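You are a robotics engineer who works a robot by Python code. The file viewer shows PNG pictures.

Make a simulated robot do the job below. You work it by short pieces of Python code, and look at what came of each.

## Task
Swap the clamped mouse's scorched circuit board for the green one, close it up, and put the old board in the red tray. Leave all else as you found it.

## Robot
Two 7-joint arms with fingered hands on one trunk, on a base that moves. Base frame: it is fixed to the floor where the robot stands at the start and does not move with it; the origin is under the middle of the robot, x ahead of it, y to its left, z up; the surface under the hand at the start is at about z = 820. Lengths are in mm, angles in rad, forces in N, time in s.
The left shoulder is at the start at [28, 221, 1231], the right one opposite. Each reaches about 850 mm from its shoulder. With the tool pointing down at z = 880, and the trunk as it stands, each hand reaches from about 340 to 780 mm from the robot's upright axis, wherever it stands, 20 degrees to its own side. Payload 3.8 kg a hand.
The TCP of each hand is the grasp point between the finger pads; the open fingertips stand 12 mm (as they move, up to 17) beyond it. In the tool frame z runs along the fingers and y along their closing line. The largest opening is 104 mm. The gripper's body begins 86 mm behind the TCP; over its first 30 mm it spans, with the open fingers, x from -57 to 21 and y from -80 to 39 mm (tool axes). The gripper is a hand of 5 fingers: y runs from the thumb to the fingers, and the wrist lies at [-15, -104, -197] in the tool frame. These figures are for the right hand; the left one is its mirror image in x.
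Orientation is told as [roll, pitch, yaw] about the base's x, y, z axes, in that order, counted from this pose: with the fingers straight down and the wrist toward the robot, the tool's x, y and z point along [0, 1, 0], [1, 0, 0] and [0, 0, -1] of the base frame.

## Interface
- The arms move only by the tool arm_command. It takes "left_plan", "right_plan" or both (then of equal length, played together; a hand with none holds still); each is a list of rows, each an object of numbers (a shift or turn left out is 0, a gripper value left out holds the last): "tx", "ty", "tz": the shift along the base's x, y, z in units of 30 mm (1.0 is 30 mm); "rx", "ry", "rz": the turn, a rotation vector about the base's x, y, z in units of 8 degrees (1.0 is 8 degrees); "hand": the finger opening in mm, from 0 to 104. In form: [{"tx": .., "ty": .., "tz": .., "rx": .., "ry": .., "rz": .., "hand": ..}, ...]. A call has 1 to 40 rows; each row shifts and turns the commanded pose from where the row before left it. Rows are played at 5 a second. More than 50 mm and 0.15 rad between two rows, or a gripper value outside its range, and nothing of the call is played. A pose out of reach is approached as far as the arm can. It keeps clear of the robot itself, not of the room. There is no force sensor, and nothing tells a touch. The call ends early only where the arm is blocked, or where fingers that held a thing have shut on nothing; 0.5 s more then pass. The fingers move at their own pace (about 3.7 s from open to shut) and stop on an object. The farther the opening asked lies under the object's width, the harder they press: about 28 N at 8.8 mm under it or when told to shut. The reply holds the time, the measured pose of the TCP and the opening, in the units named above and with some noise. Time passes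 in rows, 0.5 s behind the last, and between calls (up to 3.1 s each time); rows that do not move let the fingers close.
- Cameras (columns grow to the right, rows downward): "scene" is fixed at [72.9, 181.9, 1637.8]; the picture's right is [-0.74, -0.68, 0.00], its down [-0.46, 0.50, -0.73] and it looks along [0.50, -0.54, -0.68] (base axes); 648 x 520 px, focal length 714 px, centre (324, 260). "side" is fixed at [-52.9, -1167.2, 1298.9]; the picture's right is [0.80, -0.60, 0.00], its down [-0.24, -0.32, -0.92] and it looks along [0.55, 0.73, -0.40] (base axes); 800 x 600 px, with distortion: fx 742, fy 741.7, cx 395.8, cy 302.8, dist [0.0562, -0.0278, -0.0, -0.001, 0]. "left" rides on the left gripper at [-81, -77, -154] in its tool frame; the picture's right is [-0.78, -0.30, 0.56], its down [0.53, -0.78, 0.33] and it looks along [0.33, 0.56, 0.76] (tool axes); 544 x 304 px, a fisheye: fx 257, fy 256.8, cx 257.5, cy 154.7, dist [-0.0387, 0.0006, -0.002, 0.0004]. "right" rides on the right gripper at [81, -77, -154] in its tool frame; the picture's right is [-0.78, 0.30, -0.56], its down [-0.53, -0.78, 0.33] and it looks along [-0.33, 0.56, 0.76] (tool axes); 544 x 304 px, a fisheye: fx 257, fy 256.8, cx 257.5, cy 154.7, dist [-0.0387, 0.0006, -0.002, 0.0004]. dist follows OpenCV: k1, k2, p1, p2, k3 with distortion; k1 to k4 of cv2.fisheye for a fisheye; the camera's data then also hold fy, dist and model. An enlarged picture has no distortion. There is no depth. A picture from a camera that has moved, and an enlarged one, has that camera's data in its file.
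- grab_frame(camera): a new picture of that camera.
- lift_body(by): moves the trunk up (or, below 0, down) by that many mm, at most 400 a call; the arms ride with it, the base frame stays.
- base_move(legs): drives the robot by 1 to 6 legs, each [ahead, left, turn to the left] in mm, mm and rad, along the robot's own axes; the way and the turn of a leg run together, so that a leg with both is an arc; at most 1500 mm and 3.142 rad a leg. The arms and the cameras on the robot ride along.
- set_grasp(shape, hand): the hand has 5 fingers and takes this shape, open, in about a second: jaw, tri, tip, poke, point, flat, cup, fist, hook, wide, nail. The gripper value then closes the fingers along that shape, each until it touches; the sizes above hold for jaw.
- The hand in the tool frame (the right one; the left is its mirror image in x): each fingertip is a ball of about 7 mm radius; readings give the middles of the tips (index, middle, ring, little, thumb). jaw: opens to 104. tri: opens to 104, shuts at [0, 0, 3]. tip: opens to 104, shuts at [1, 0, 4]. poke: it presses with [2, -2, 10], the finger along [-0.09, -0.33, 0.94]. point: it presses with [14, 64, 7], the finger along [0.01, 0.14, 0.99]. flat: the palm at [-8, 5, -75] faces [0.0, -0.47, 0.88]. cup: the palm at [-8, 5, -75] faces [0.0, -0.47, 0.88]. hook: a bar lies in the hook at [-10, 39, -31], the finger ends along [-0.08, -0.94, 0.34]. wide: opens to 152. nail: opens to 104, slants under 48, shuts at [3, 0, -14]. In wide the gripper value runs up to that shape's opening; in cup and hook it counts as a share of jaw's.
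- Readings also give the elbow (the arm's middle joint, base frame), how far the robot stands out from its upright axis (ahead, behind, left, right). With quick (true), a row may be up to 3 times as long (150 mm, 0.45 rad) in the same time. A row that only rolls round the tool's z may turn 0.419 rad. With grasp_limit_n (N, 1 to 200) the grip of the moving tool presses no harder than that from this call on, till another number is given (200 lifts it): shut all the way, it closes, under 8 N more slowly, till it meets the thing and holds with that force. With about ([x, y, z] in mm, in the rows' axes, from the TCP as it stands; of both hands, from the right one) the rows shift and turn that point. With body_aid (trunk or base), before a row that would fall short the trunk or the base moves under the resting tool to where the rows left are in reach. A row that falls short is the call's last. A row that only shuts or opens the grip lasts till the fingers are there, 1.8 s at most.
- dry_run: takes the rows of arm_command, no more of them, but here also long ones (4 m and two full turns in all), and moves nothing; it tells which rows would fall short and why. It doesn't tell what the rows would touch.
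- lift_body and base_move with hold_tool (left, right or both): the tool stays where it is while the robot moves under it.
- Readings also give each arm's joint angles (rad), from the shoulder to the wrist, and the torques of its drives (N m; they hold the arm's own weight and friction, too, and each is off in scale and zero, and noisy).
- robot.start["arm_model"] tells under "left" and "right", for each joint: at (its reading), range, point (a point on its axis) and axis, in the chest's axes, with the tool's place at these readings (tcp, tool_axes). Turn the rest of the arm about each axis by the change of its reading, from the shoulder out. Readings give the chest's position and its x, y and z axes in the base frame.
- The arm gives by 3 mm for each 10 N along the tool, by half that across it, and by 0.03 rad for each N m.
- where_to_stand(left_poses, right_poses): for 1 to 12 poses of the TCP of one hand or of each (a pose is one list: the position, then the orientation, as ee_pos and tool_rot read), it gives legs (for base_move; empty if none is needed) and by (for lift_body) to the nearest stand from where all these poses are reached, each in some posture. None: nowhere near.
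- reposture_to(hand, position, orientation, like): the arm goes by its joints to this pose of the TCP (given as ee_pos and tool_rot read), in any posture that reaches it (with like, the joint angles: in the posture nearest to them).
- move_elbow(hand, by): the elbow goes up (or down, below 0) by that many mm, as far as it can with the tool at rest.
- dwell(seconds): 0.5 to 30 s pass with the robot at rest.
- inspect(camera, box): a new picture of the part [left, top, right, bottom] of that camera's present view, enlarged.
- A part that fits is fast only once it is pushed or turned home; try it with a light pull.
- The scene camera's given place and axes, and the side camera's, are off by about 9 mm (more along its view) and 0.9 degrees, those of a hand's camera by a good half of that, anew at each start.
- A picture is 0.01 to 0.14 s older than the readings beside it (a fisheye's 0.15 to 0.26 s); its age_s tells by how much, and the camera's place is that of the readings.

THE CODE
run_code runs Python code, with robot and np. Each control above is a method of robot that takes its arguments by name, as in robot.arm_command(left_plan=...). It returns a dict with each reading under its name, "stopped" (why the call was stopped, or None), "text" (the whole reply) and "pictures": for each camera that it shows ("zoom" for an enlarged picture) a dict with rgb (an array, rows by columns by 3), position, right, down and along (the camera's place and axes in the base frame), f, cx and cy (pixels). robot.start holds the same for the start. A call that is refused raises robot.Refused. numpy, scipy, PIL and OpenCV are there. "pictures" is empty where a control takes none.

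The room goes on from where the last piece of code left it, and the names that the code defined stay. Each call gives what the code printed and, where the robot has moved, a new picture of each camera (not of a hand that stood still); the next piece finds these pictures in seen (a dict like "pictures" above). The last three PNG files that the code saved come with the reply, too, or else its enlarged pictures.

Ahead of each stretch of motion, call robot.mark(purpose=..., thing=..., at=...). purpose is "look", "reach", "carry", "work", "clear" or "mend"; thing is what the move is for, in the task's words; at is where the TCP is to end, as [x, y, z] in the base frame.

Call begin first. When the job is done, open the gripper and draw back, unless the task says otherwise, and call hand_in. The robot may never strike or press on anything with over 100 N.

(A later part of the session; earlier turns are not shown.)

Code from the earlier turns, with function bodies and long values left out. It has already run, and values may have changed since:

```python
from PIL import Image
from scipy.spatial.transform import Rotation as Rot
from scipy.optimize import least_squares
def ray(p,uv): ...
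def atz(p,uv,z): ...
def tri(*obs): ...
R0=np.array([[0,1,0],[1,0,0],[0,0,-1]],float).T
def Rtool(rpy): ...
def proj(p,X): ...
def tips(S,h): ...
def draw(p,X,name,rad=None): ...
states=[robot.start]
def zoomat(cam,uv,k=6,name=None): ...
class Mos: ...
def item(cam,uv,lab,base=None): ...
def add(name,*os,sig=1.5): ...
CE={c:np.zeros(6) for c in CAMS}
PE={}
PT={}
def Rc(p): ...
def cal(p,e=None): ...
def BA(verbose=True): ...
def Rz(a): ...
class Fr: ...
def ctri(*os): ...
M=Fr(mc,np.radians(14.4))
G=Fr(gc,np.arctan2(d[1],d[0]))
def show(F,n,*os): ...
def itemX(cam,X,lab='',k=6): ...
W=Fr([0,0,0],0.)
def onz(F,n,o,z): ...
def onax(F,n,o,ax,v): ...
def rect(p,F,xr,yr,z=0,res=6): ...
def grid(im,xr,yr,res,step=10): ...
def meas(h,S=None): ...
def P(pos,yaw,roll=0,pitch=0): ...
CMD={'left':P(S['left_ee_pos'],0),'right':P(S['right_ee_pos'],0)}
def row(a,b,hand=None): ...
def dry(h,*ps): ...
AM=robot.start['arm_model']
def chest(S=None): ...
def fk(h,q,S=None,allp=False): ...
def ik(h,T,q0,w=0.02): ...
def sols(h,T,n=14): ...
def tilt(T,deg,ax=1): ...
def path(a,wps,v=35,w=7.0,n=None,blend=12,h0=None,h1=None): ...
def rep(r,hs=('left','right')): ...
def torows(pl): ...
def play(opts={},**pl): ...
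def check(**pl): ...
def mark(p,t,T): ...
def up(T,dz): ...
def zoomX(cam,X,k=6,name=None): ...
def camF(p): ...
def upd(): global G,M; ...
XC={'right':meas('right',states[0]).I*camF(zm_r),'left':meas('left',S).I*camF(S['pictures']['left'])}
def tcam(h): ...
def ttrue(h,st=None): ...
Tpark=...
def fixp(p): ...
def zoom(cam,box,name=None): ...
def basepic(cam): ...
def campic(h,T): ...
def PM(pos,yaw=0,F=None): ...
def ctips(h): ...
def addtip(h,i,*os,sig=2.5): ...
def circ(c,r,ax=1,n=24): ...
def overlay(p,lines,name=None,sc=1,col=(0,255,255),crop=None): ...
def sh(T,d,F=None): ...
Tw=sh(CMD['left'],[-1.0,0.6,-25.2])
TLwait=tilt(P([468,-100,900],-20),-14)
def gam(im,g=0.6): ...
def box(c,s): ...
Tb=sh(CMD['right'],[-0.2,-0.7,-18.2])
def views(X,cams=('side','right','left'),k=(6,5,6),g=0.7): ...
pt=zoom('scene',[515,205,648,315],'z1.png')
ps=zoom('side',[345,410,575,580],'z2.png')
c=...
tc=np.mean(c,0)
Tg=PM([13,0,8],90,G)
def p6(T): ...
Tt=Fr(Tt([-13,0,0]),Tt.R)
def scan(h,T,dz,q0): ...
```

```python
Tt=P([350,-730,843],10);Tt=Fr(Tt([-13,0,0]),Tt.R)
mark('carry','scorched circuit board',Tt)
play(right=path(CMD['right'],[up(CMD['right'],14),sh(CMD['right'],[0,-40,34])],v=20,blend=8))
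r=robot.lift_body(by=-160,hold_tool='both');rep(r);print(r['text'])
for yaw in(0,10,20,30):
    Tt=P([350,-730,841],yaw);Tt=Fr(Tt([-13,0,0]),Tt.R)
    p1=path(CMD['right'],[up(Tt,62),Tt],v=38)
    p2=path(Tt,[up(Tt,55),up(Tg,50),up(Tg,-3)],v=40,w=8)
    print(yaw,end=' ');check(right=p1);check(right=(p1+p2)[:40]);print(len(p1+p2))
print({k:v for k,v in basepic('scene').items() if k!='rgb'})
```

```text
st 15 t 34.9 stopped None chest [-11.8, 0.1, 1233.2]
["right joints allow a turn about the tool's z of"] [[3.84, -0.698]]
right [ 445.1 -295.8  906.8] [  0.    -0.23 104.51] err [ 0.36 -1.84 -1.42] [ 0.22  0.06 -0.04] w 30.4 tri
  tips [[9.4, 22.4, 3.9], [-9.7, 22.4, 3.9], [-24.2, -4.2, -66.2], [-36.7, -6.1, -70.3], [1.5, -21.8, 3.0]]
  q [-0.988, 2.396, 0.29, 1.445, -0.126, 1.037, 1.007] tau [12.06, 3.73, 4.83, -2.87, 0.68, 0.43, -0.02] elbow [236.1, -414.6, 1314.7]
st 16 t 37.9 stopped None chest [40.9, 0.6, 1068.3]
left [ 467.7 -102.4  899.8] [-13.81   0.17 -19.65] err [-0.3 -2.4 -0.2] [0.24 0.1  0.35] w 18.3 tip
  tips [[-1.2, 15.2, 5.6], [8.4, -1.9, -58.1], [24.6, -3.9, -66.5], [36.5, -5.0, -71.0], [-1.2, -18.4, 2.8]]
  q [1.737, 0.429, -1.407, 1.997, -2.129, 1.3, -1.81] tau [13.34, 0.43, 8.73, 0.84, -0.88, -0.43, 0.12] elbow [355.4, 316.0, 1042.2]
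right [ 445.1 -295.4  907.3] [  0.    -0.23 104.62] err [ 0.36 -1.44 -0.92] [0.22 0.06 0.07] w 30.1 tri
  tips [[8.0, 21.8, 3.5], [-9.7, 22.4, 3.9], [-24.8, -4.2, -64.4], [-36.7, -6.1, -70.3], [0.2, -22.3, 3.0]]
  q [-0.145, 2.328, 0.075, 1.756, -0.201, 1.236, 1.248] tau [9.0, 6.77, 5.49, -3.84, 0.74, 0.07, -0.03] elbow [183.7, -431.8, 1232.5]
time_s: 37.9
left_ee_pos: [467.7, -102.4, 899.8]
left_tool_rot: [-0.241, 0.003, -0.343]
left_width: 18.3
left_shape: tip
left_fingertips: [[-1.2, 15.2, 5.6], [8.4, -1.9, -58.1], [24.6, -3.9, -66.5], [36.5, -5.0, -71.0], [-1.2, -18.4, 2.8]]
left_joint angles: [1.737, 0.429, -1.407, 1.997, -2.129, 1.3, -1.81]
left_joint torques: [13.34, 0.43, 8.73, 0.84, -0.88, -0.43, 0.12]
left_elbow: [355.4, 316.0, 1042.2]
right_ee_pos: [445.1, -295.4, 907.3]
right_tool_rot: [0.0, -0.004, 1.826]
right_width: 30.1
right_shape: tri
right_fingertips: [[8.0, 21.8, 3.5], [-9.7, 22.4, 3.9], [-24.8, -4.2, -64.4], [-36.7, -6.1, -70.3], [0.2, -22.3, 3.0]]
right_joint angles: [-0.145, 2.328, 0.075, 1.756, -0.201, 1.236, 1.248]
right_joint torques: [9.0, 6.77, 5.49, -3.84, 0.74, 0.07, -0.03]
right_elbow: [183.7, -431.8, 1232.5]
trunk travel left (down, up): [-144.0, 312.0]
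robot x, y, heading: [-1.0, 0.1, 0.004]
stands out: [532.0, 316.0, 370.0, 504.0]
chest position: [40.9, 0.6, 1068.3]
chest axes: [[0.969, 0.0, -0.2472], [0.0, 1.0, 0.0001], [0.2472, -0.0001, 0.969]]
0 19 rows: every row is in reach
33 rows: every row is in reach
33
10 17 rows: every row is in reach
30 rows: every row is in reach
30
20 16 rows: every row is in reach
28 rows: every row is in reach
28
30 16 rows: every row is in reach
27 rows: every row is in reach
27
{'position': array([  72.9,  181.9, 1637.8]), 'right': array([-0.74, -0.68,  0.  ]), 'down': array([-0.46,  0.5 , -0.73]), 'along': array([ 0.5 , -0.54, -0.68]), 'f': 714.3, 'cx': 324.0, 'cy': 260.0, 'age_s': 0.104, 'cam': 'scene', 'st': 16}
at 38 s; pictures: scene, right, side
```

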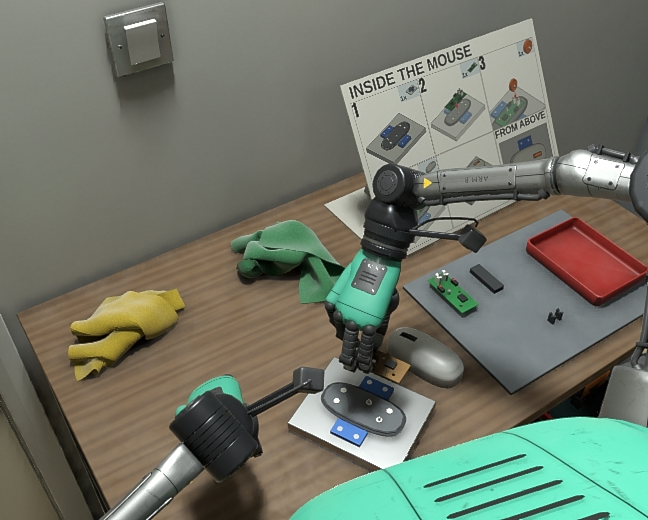

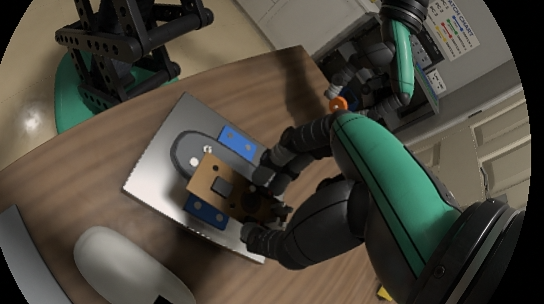

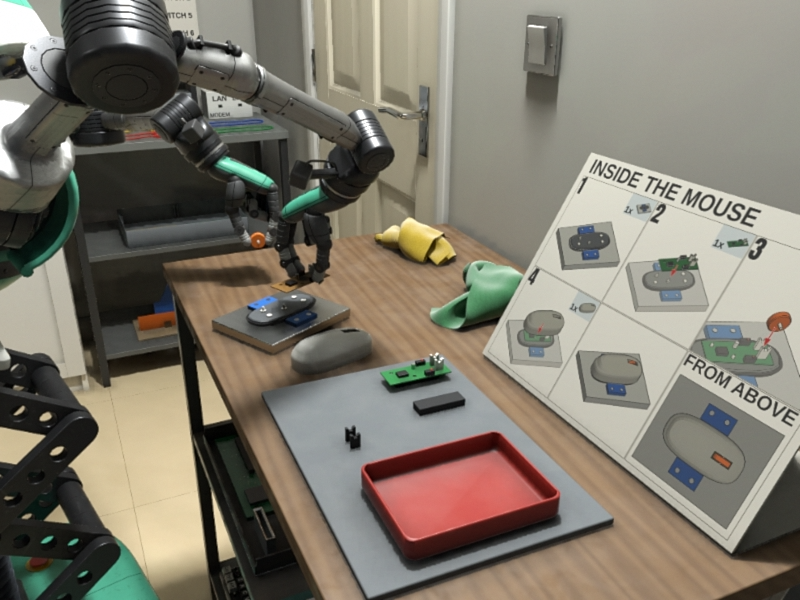

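```python
check(left=path(CMD['left'],[up(Tw,30),up(Tw,-2)]))
for yaw in(60,45,30):
    Tt=P([348,-729,844],yaw);Tt=Fr(Tt([-13,0,0]),Tt.R)
    p1=path(CMD['right'],[up(Tt,62),up(Tt,-12)],v=36)
    p2=path(up(Tt,-12),[up(Tt,55),up(Tg,50),up(Tg,-3)],v=40,w=8)
    if check(right=p1+p2): break
print(yaw,Tt)
mark('carry','scorched circuit board',Tt)
pl=path(CMD['right'],[up(Tt,62),Tt],v=30)
if check(right=pl): play(right=pl)
views(Tt.o,('side','right','scene'),(4,3,5));
```

```text
8 rows: every row is in reach
28 rows: right hand would fall short: row 13, 14 (row 13: the arm is stretched; short by 16.0 mm and 0.035 rad; another posture of the arm reaches the last pose; with body_aid the robot looks for a place from which the rows are in reach)
28 rows: right hand would fall short: row 14 (row 14: the arm is stretched; short by 22.0 mm and 0.052 rad; another posture of the arm reaches the last pose; with body_aid the robot looks for a place from which the rows are in reach)
28 rows: every row is in reach
30 Fr([ 354.5  -740.26  844.  ], rpy_deg [180.   0. 120.])
19 rows: every row is in reach
st 17 t 42.1 stopped None chest [40.9, 1.0, 1068.3]
["right joints allow a turn about the tool's z of"] [[0.0, 0.0]]
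right [ 355.  -739.4  844.4] [ 0.   -0.06 29.91] err [0.5  0.86 0.4 ] [ 0.03 -0.05 -0.09] w 30.1 tri
  tips [[9.2, 20.4, 3.1], [-9.7, 22.4, 3.9], [-24.8, -4.2, -64.4], [-36.7, -6.1, -70.3], [1.0, -21.9, 3.0]]
  q [-0.473, 1.796, -0.126, 0.49, -0.065, 1.438, 1.405] tau [4.67, 12.07, 2.66, -4.31, 0.64, -0.01, -0.05] elbow [145.1, -508.2, 1086.5]
at 42 s; pictures: scene, right, side, z1.png, z2.png, z3.png
```

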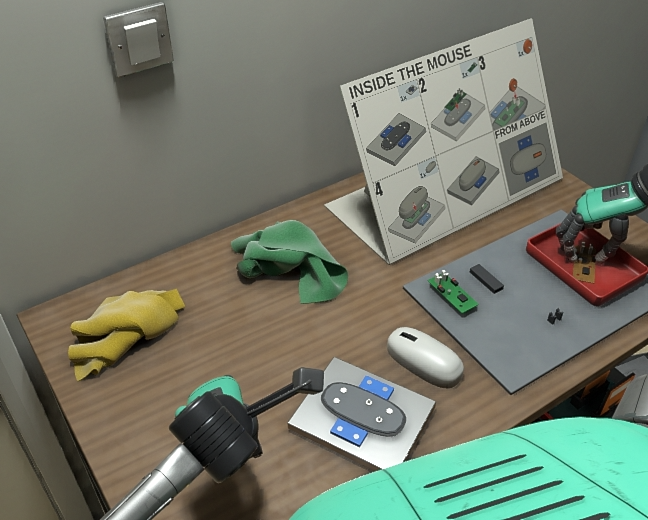

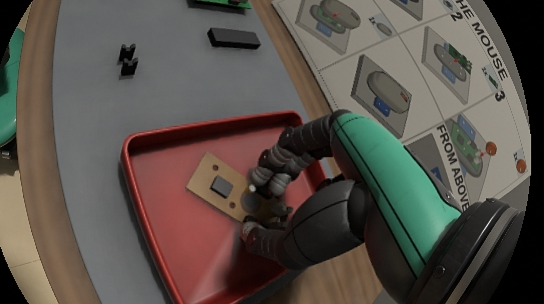

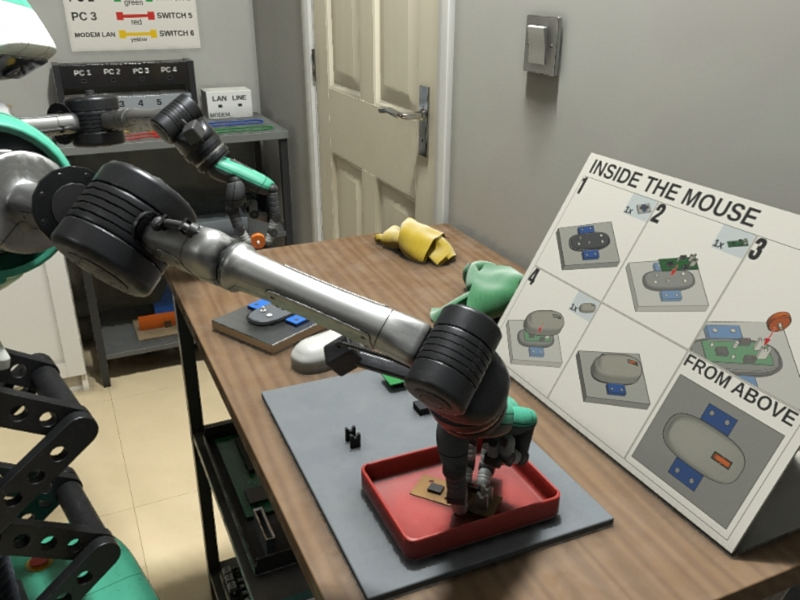

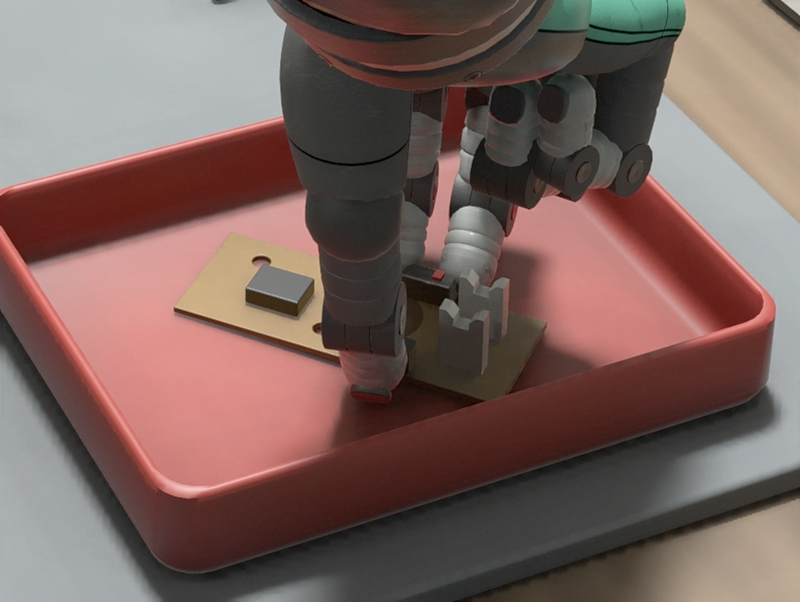

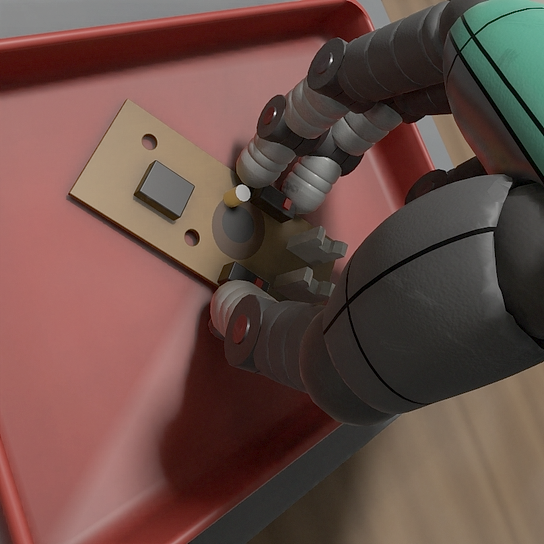

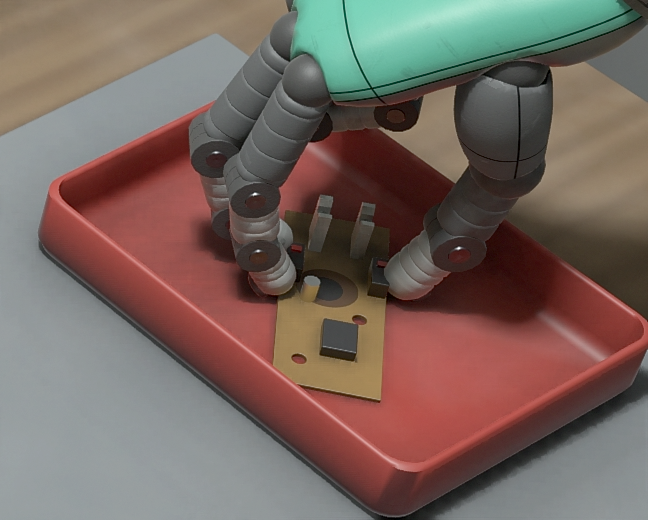

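```python
zbase=zoomX('scene',M([0,0,12]),6)
mark('clear','scorched circuit board',up(Tt,55))
play(right=[(Tt,46)])
Tg=PM([12.8,0,9.3],90,G)
mark('reach','green circuit board',Tg)
pl=path(Tt,[up(Tt,58),up(Tg,52),up(Tg,19)],v=28,blend=9)
if check(right=pl): play(right=pl)
tp=ctips('right')
its=[itemX('right',PT[n],n) for n in('g_RL','g_RR','g_h1','g_h2','g_cap','g_redL','g_redR')]+[itemX('right',tp[0],'index'),itemX('right',tp[1],'mid'),itemX('right',tp[4],'thumb'),itemX('side',tp[0],'index'),itemX('side',tp[1],'mid'),itemX('side',tp[4],'thumb'),itemX('scene',tp[4],'thumb'),itemX('scene',tp[0],'index')]
m11=Mos(its,'z1.png',half=80,sc=1.5,cols=5);Image.fromarray(gam(m11.im)).save('z1.png')
zoomX('side',G([0,0,15]),6,'z2.png');
```

```text
st 18 t 43.6 stopped None chest [40.9, 0.9, 1068.2]
["right joints allow a turn about the tool's z of"] [[0.0, 0.0]]
right [ 355.  -739.6  844.2] [ 0.   -0.06 29.91] err [0.5  0.66 0.2 ] [ 0.03 -0.05 -0.09] w 51.4 tri
  tips [[8.3, 33.2, 3.9], [-9.4, 33.2, 3.3], [-24.7, -7.4, -55.8], [-36.2, -7.4, -62.0], [0.1, -32.7, 3.3]]
  q [-0.469, 1.796, -0.129, 0.49, -0.065, 1.438, 1.405] tau [4.64, 13.04, 2.58, -4.46, 0.55, 0.07, 0.01] elbow [145.1, -508.2, 1086.5]
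14 rows: every row is in reach
st 19 t 46.9 stopped None chest [41.2, 0.6, 1068.2]
["right joints allow a turn about the tool's z of"] [[1.571, -4.712]]
right [ 479.5 -525.7  866. ] [-0.06 -0.11 76.55] err [ 1.59 -1.15 -2.28] [ 0.1  -0.08 -0.  ] w 46.4 tri
  tips [[8.0, 30.3, 3.9], [-9.3, 29.4, 2.5], [-24.0, -7.1, -54.8], [-36.2, -7.4, -62.0], [-0.9, -31.8, 2.8]]
  q [-0.421, 2.096, 0.021, 1.061, -0.187, 1.422, 1.192] tau [9.85, 10.1, 4.89, -4.37, 0.83, 0.17, -0.04] elbow [191.5, -475.3, 1154.4]
at 47 s; pictures: scene, right, side, z1.png, z2.png
```

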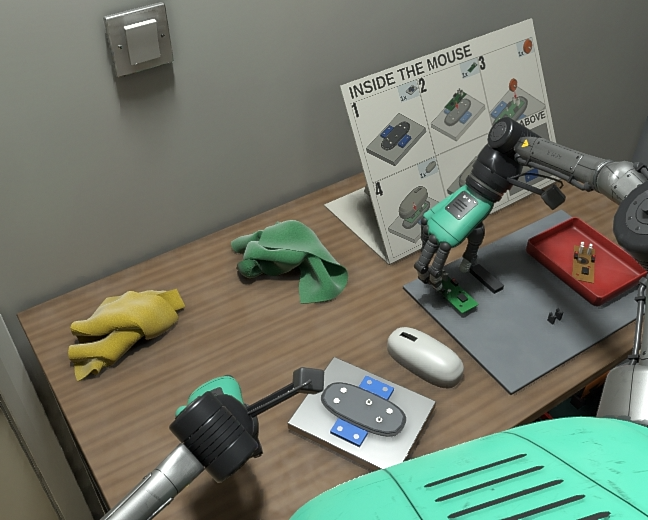

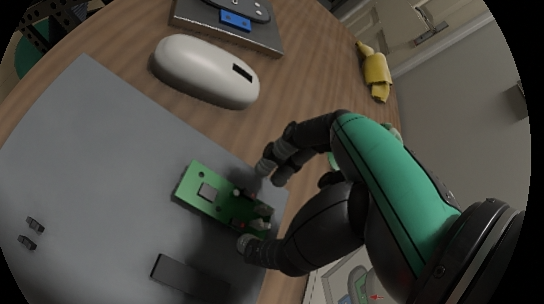

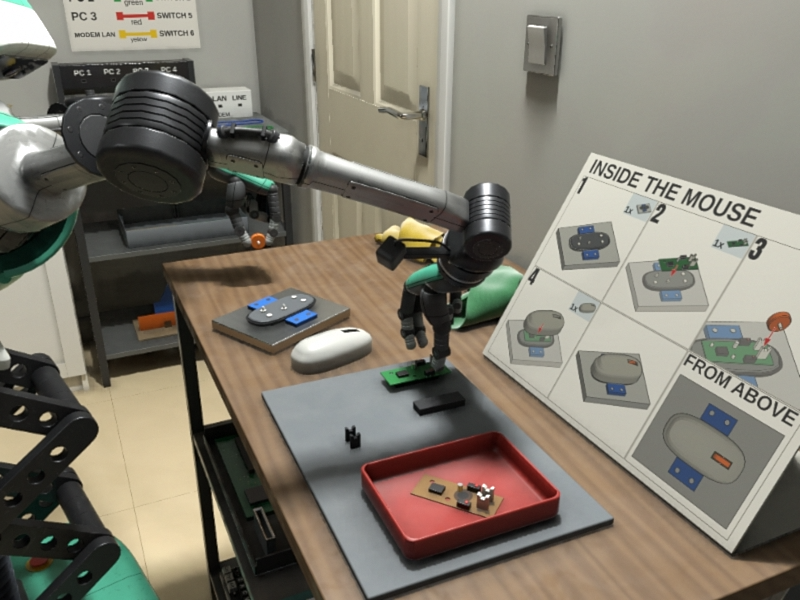

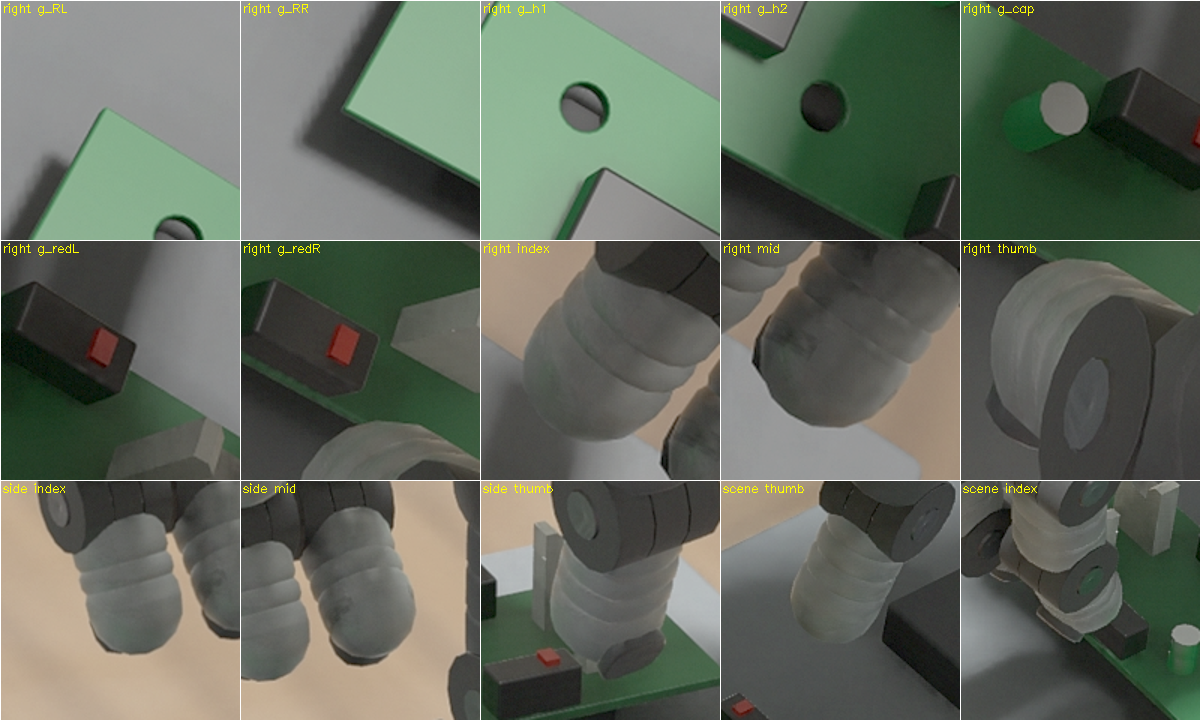

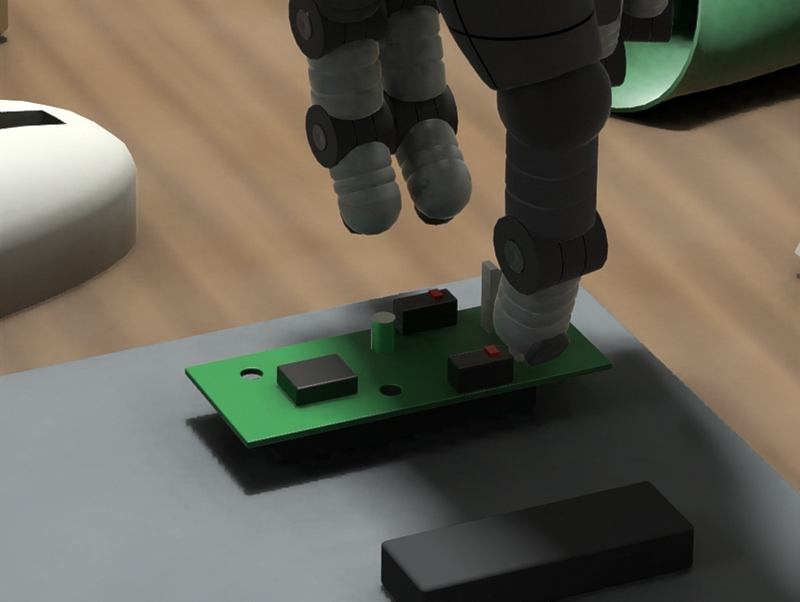

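```python
def pnp(cam,obs,sig=(2.0,1.5)):
    # obs: (X, (pic,uv)); fits this state's pose error of a hand camera against known points
    st=obs[0][1][0]['st']
    def f(e): return np.concatenate([(proj(cal(p,CE[cam]+e),X)[0]-uv)/0.8 for X,(p,uv) in obs]+[e/np.repeat(sig,3)])
    s=least_squares(f,np.zeros(6),loss='soft_l1',f_scale=2);PE[(cam,st)]=s.x;print('pnp',cam,st,s.x,'res',s.fun[:-6]*.8)
def ttrue(h):
    p=basepic(h);mount=XC[h]*(camF(p).I*camF(cal(p,CE[h])));return camF(cal(p))*mount.I
pnp('right',[(PT['g_RL'],m11(106,108)),(PT['g_RR'],m11(347,108)),(PT['g_h1'],m11(584.5,107)),(PT['g_h2'],m11(825,106)),(PT['g_cap'],m11(1064.5,108)),(PT['g_redL'],m11(105,346)),(PT['g_redR'],m11(346,344))])
a=show(G,'index',m11(595,370),m11(135,607));b=show(G,'mid',m11(836,356),m11(368,609));c=show(G,'thumb',m11(1083,351),m11(607,607),m11(837,596))
print(G.I*ttrue('right'),G.I*CMD['right'])
print('old board grip: tips in board frame at grip height, before closing')
for k in('tip_right0_12','tip_right1_12','tip_right4_12'): print(M.inv(PT[k])+[-0.2,-0.7,-18.2]-[2,-0.65,15])
```

```text
pnp right 19 [-0.83  0.75  1.63  1.4   1.1  -0.6 ] res [ 0.01 -0.01 -0.33 -0.16  1.04  0.06 -0.08  0.16  0.34 -1.19 -0.4   0.37 -0.41  0.67]
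index [ 7.03 29.66 23.29] [0.3 0.3]
mid [24.55 30.78 23.45] [0.61 0.61]
thumb [ 15.12 -31.96  25.05] [0.8  0.74 0.3 ]
Fr([14.95 -1.21 28.64], rpy_deg [179.86   0.01 179.87]) Fr([12.8  0.  28.3], rpy_deg [180.   0. 180.])
old board grip: tips in board frame at grip height, before closing
[ 4.76 30.39  5.09]
[21.97 30.42  4.84]
[ 12.67 -30.82   6.23]
at 47 s; pictures: none, as the robot has not moved
```

```python
Tg=sh(CMD['right'],[-2.5,0.9,-18.6],G)
mark('reach','green circuit board',Tg)
pl=path(CMD['right'],[Tg],v=7)+[(Tg,22)]*3
if check(right=pl): play(dict(grasp_limit_n=7.5),right=pl)
ref_g=views(G([3,0,5]),('side','right','scene'))
```

```text
8 rows: every row is in reach
st 20 t 49.7 stopped None chest [41.2, 0.6, 1068.2]
["right joints allow a turn about the tool's z of"] [[1.571, -4.538]]
right [ 477.  -524.9  848.8] [-0.06 -0.11 76.43] err [ 1.31 -1.81 -0.88] [ 0.1  -0.08 -0.12] w 30.4 tri
  tips [[8.9, 20.6, 4.2], [-7.9, 23.5, 2.8], [-24.8, -7.5, -62.9], [-35.5, -6.6, -69.6], [0.0, -21.3, 3.3]]
  q [-0.438, 2.08, 0.019, 1.086, -0.19, 1.384, 1.175] tau [9.09, 10.64, 5.17, -4.09, 0.7, 0.25, 0.03] elbow [194.6, -475.8, 1147.4]
at 50 s; pictures: scene, right, side, z1.png, z2.png, z3.png
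```

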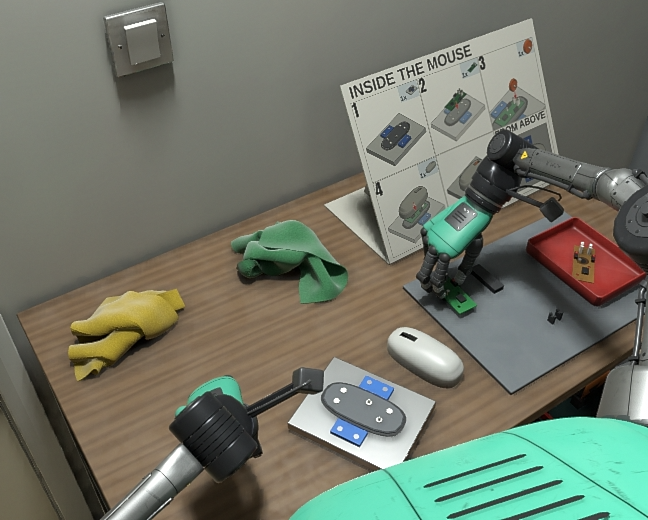

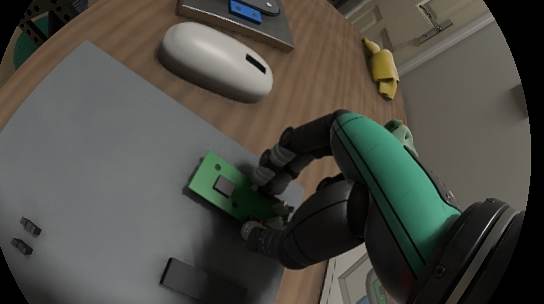

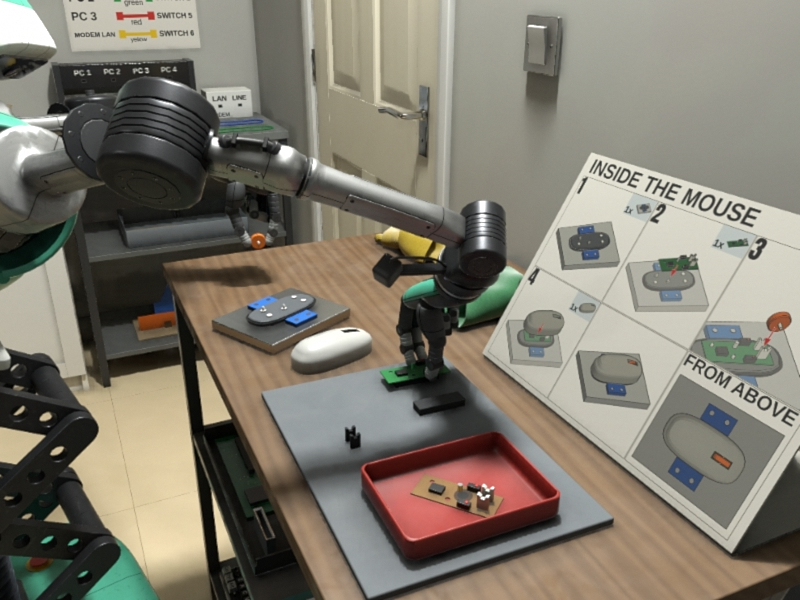

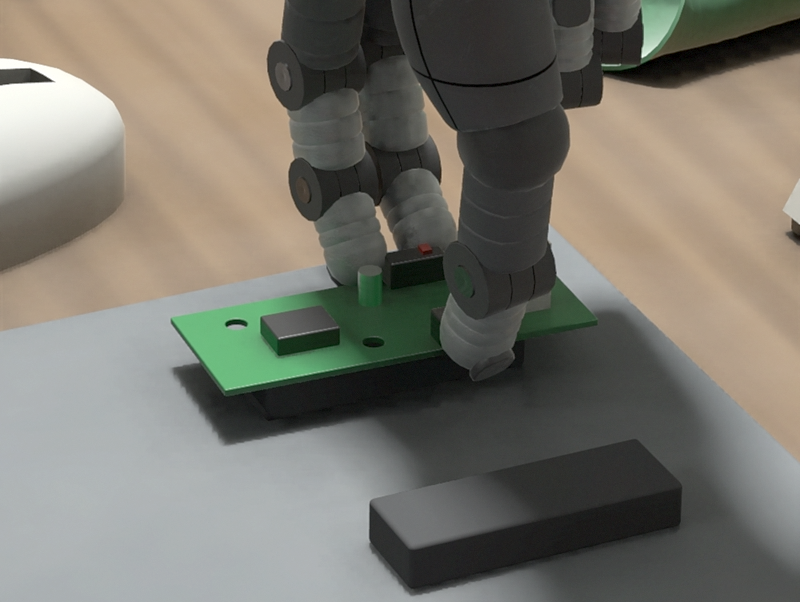

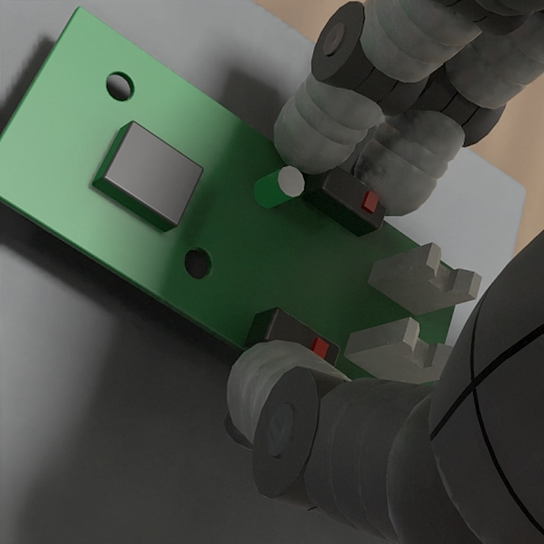

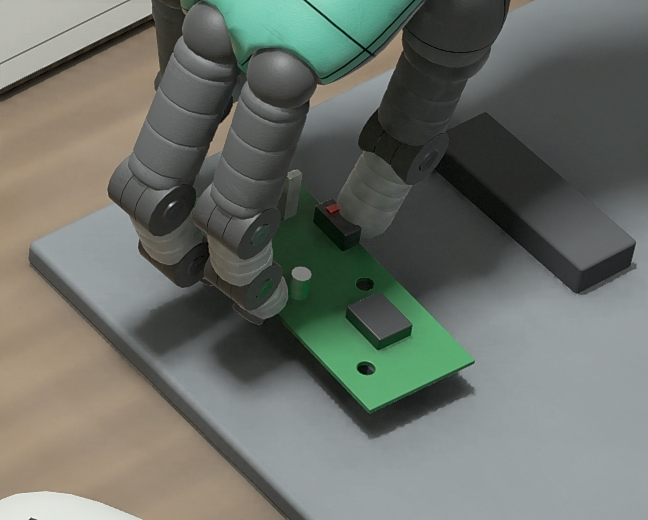

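```python
BP={k[2:]:G.inv(PT[k]) for k in PT if k[:2]=='g_'};print(BP)
def fitpose(obs,F0,sig=1.0):
    def mk(x): return F0*Fr(x[:3],Rot.from_rotvec(np.radians(x[3:])).as_matrix())
    cs=[(X,cal(p),np.array(uv)) for X,(p,uv) in obs]
    def f(x):
        F=mk(x);return np.concatenate([(proj(p,F(X))[0]-uv)/sig for X,p,uv in cs])
    s=least_squares(f,np.zeros(6),loss='soft_l1',f_scale=2)
    print('res',np.linalg.norm(s.fun.reshape(-1,2),axis=1),'sd',np.sqrt(np.diag(np.linalg.pinv(s.jac.T@s.jac))))
    return mk(s.x)
a,b,c=ref_g['side'],ref_g['right'],ref_g['scene']
Gn=fitpose([(BP['RL'],(a,(171,318))),(BP['RR'],(a,(225,391))),(BP['FR'],(a,(598,319))),(BP['h1'],(a,(236.5,324))),(BP['h2'],(a,(373,342))),(BP['cap'],(a,(370,270.5))),(BP['redL'],(a,(425,247))),
 (BP['RL'],(c,(369,410))),(BP['RR'],(c,(475,361))),(BP['h1'],(c,(366,368.5))),(BP['h2'],(c,(364.5,284))),(BP['cap'],(c,(301.5,274))),(BP['redR'],(c,(333,208.5)))],G)
print(G.I*Gn)
HB=PM([12.45,-0.3,10],90,G).I*Gn;print(HB)
Btar=M*Fr([1.95,0,15],0.)
Tins=Btar*HB.I;print(M.I*Tins)
mark('carry','green circuit board',Tins)
pl=path(CMD['right'],[up(Tg,48),up(Tins,42),up(Tins,17)],v=24,w=5,blend=9)
if check(right=pl): play(right=pl)
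def boardmos(Bn,name='z1.png'):
    its=[itemX('right',PT[n],n) for n in('s_RR','s_FR','s_RL')]+[itemX('right',Bn(BP[n]),n) for n in('RL','RR','h1','h2','cap','redL','redR')]
    its+=[itemX('side',Bn(BP[n]),n) for n in('RL','RR','FR','cap')]+[itemX('scene',Bn(BP[n]),n) for n in('h1','RR','h2')]+[itemX('left',Bn(BP[n]),n) for n in('h1','RR')]+[itemX('left',PT['s_RL'],'sRL')]
    m=Mos(its,name,half=80,sc=1.5,cols=5);Image.fromarray(gam(m.im)).save(name);return m
m12=boardmos(CMD['right']*HB)
zoomX('side',M([0,0,25]),6,'z2.png');
```

```text
{'FL': array([41.61, 17.07,  0.02]), 'FR': array([ 42.  , -17.07,   0.02]), 'RL': array([-41.77,  16.84,  -0.02]), 'RR': array([-41.84, -16.84,  -0.02]), 'cap': array([0.08, 8.1 , 7.6 ]), 'h1': array([-29.9 ,   9.03,   0.06]), 'h2': array([-5.87, -9.01,  0.07]), 'redL': array([15.07, 13.7 ,  7.47]), 'redR': array([ 15.16, -13.87,   7.51])}
res [0.16 0.1  0.36 0.47 0.53 0.66 0.32 0.52 0.47 0.53 0.26 0.59 0.9 ] sd [0.08 0.11 0.1  0.37 0.19 0.2 ]
Fr([0.16 1.78 0.31], rpy_deg [-0.9  -0.37 -2.91])
Fr([12.29  2.08  9.69], rpy_deg [ 179.1     0.37 -177.09])
Fr([14.39 -1.6  24.58], rpy_deg [ 179.09   -0.33 -177.08])
16 rows: every row is in reach
st 21 t 53.4 stopped None chest [41.2, 0.7, 1068.2]
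["right joints allow a turn about the tool's z of"] [[1.222, -4.887]]
right [ 436.1 -258.   878.5] [  0.11  -1.09 107.26] err [ 1.65 -1.63  1.08] [ 0.23 -0.15 -0.21] w 30.4 tri
  tips [[8.9, 20.6, 4.2], [-7.9, 23.5, 2.8], [-24.6, -4.1, -65.5], [-36.5, -6.1, -70.3], [0.0, -21.3, 3.3]]
  q [-0.234, 2.302, 0.168, 1.836, -0.246, 1.143, 1.278] tau [9.74, 5.97, 5.38, -2.68, 0.72, 0.19, 0.05] elbow [196.6, -434.5, 1221.1]
at 53 s; pictures: scene, right, side, z1.png, z2.png
```

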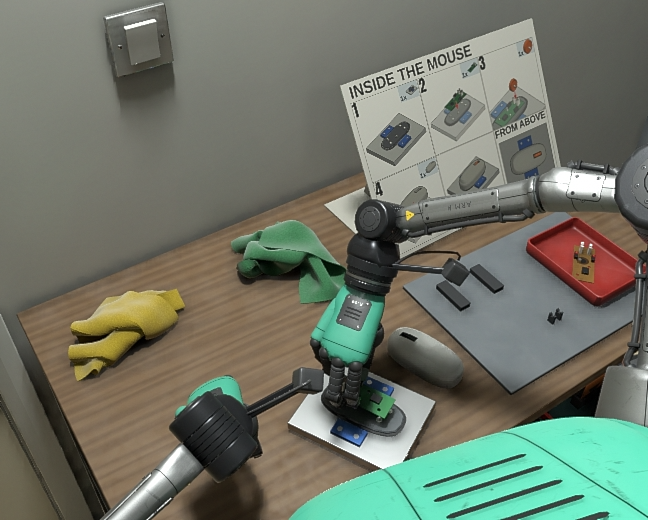

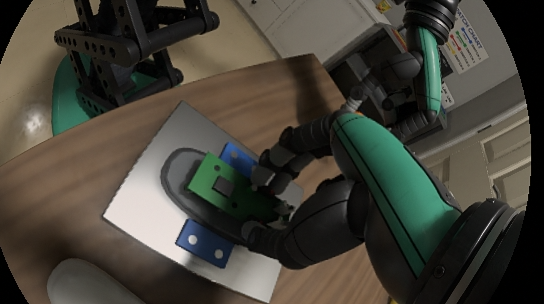

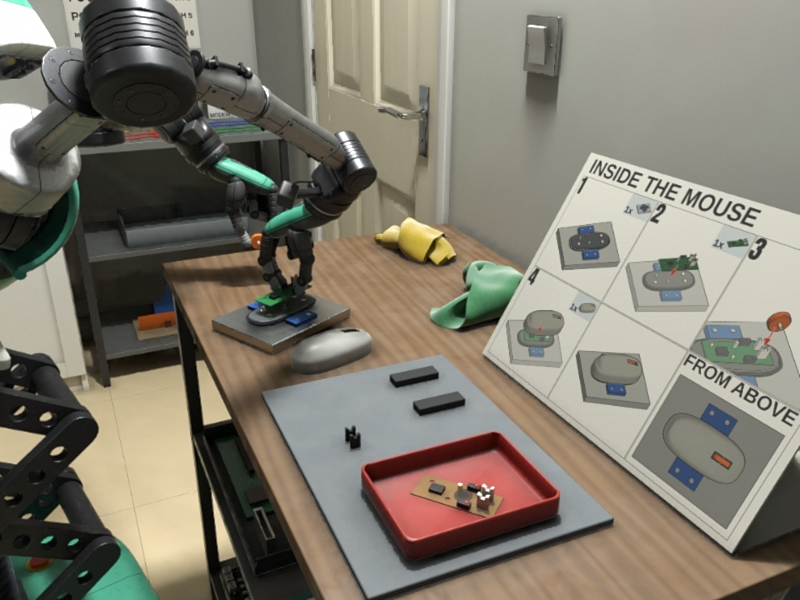

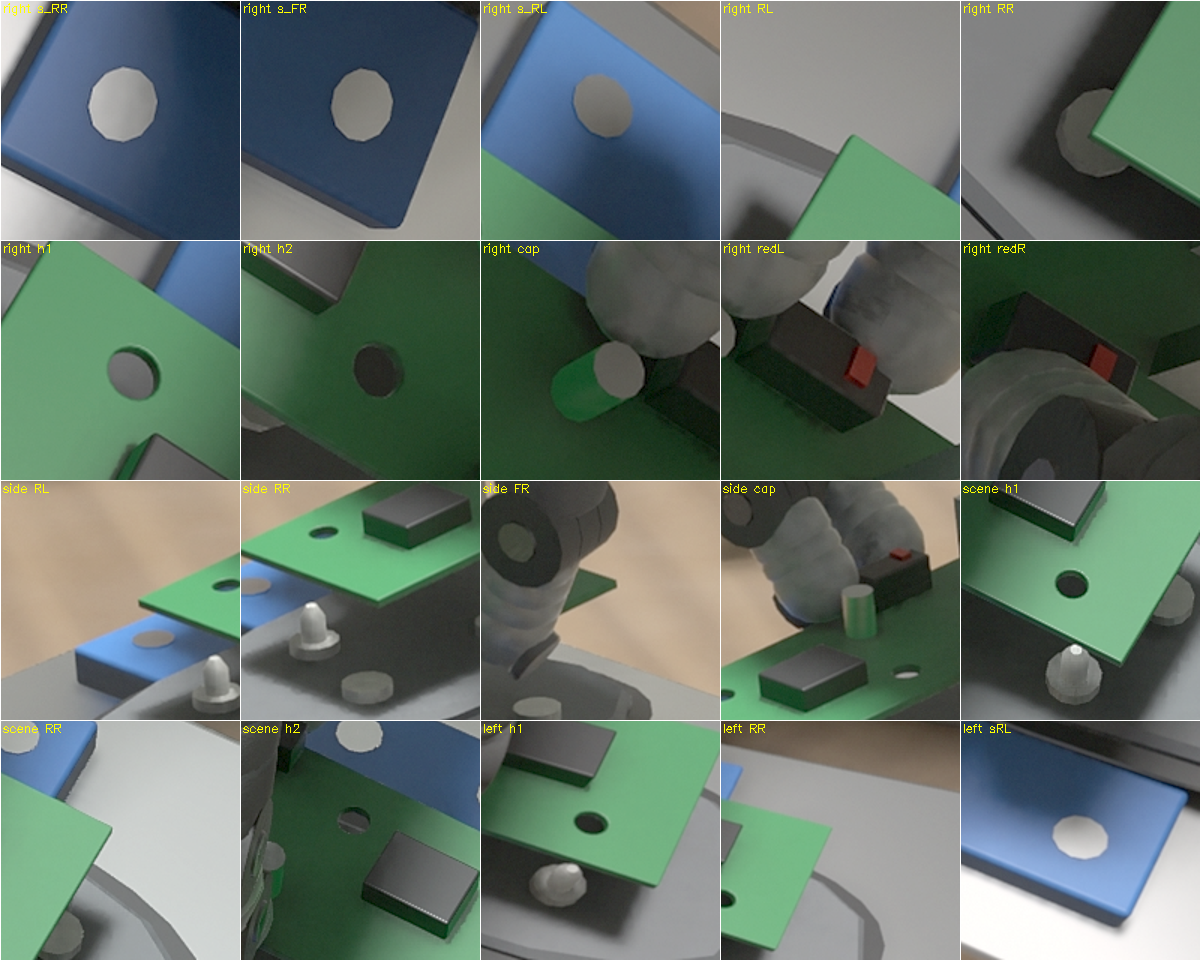

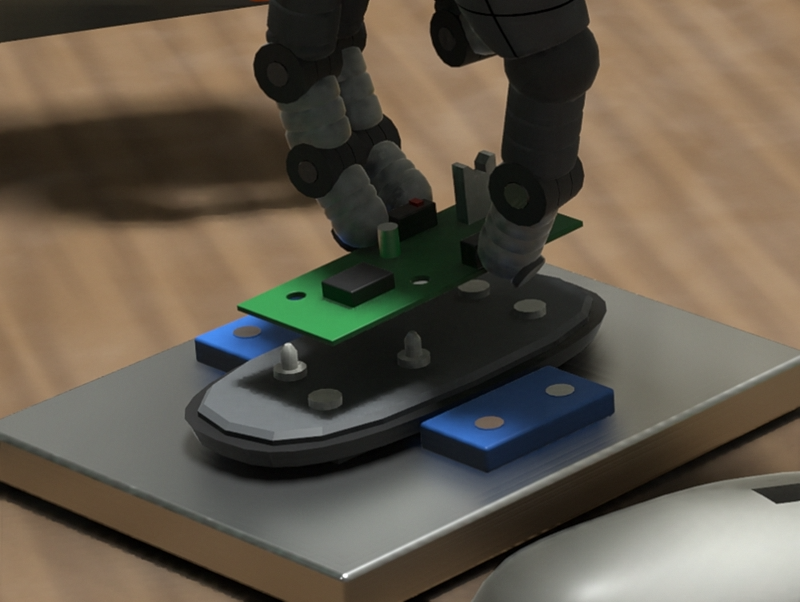

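```python
m=m12
pnp('right',[(PT['s_RR'],m(122.5,104.5)),(PT['s_FR'],m(362,105)),(PT['s_RL'],m(603,105.5))])
pnp('left',[(PT['s_RL'],m(1080.5,837)),(PT['pin1'],m(573.5,868))])
ob=[('RL',m(853,135)),('RR',m(1093,132)),('h1',m(134,373)),('h2',m(379,369.5)),('cap',m(619.5,368)),('redL',m(863,365.5)),
('RL',m(139,601.5)),('RR',m(379,600.5)),('FR',m(617,581)),('cap',m(857.5,591)),('redL',m(900,552)),('h1',m(323,532.5)),('h2',m(905.5,671.5)),
('h1',m(1071.5,584)),('RL',m(1120,662)),('RR',m(112,828)),('h2',m(353.5,819.5))]
Bn=fitpose([(BP[k],o) for k,o in ob],CMD['right']*HB);print(M.I*Bn)
Bn2=fitpose([(BP[k],o) for k,o in ob[5:]],CMD['right']*HB);print(M.I*Bn2)
for k,p in(('h1','pin1'),('h2','pin2')): print(M.inv(Bn(BP[k])),M.inv(Bn2(BP[k])),M.inv(PT[p]))
show(M,'h1 incl left',m(591,823),m(134,373),m(323,532.5))
show(M,'pin1',m(312,604),m(1076.5,650))
print(M.I*ttrue('right'),M.I*CMD['right'])
```

```text
pnp right 21 [-0.48 -0.25 -0.3  -0.19  1.39 -0.28] res [ 0.06 -0.07  0.04  0.13 -0.11  0.  ]
pnp left 21 [-0.32 -0.12  0.08  0.65  0.61  0.86] res [ 0.37 -0.19 -0.4   0.28]
res [0.43 0.47 0.69 0.75 0.85 1.03 0.23 0.89 0.31 0.97 1.25 1.16 0.74 0.84 1.27 0.79 0.64] sd [0.06 0.08 0.11 0.34 0.19 0.13]
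Fr([ 3.99 -1.97 33.46], rpy_deg [-0.51 -2.56 -0.36])
res [1.61 0.59 0.76 0.3  0.78 0.95 0.83 0.78 0.6  0.93 0.42 0.61] sd [0.09 0.1  0.11 0.41 0.21 0.18]
Fr([ 4.06 -1.9  33.48], rpy_deg [-0.38 -2.51 -0.34])
[-25.83   7.24  32.11] [-25.76   7.3   32.17] [-27.99   8.86  19.7 ]
[ -1.94 -10.95  33.35] [ -1.87 -10.88  33.35] [-4.   -9.04 19.73]
h1 incl left [-25.91   7.12  32.38] [0.1  0.11 0.13]
pin1 [-28.05   9.03  19.95] [0.14 0.14]
Fr([15.42 -3.45 41.54], rpy_deg [ 178.86   -0.34 -177.25]) Fr([14.39 -1.6  41.58], rpy_deg [ 179.09   -0.33 -177.08])
at 53 s; pictures: none, as the robot has not moved
```

```python
Btar=M*Fr([1.9,-0.08,15],0.)
T1=up(Btar,8)*Bn.I*CMD['right'];print(M.I*T1)
play(right=path(CMD['right'],[T1],v=4,w=1.5))
def boardmos2(Bn,name='z1.png'):
    its=[itemX('right',PT[n],n) for n in('s_RR','s_FR','s_RL')]+[itemX('right',Bn(BP[n]),n) for n in('h1','h2','cap')]
    its+=[itemX('side',Bn(BP[n]),n) for n in('h1','RR','FR','cap')]+[itemX('scene',Bn(BP[n]),n) for n in('h1','RR','h2')]+[itemX('left',Bn(BP[n]),n) for n in('h1',)]
    m=Mos(its,name,half=80,sc=1.5,cols=5);Image.fromarray(gam(m.im)).save(name);return m
m13=boardmos2(up(Btar,8))
zoomX('side',M([0,0,25]),6,'z2.png');
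```

```text
Fr([12.65  0.29 30.65], rpy_deg [ 178.43   -2.85 -176.69])
st 22 t 54.6 stopped None chest [41.1, 0.4, 1068.2]
["right joints allow a turn about the tool's z of"] [[1.222, -4.887]]
right [ 432.8 -256.1  866.5] [  2.75  -1.72 107.66] err [ 0.51 -1.12  0.01] [ 0.17 -0.05 -0.12] w 30.4 tri
  tips [[8.9, 20.6, 4.2], [-7.9, 23.5, 2.8], [-24.6, -4.1, -65.5], [-36.5, -6.1, -70.3], [0.0, -21.3, 3.3]]
  q [-0.295, 2.32, 0.187, 1.813, -0.234, 1.157, 1.274] tau [10.03, 6.3, 5.81, -3.43, 0.79, 0.34, 0.01] elbow [211.8, -432.7, 1218.5]
at 55 s; pictures: scene, right, side, z1.png, z2.png
```

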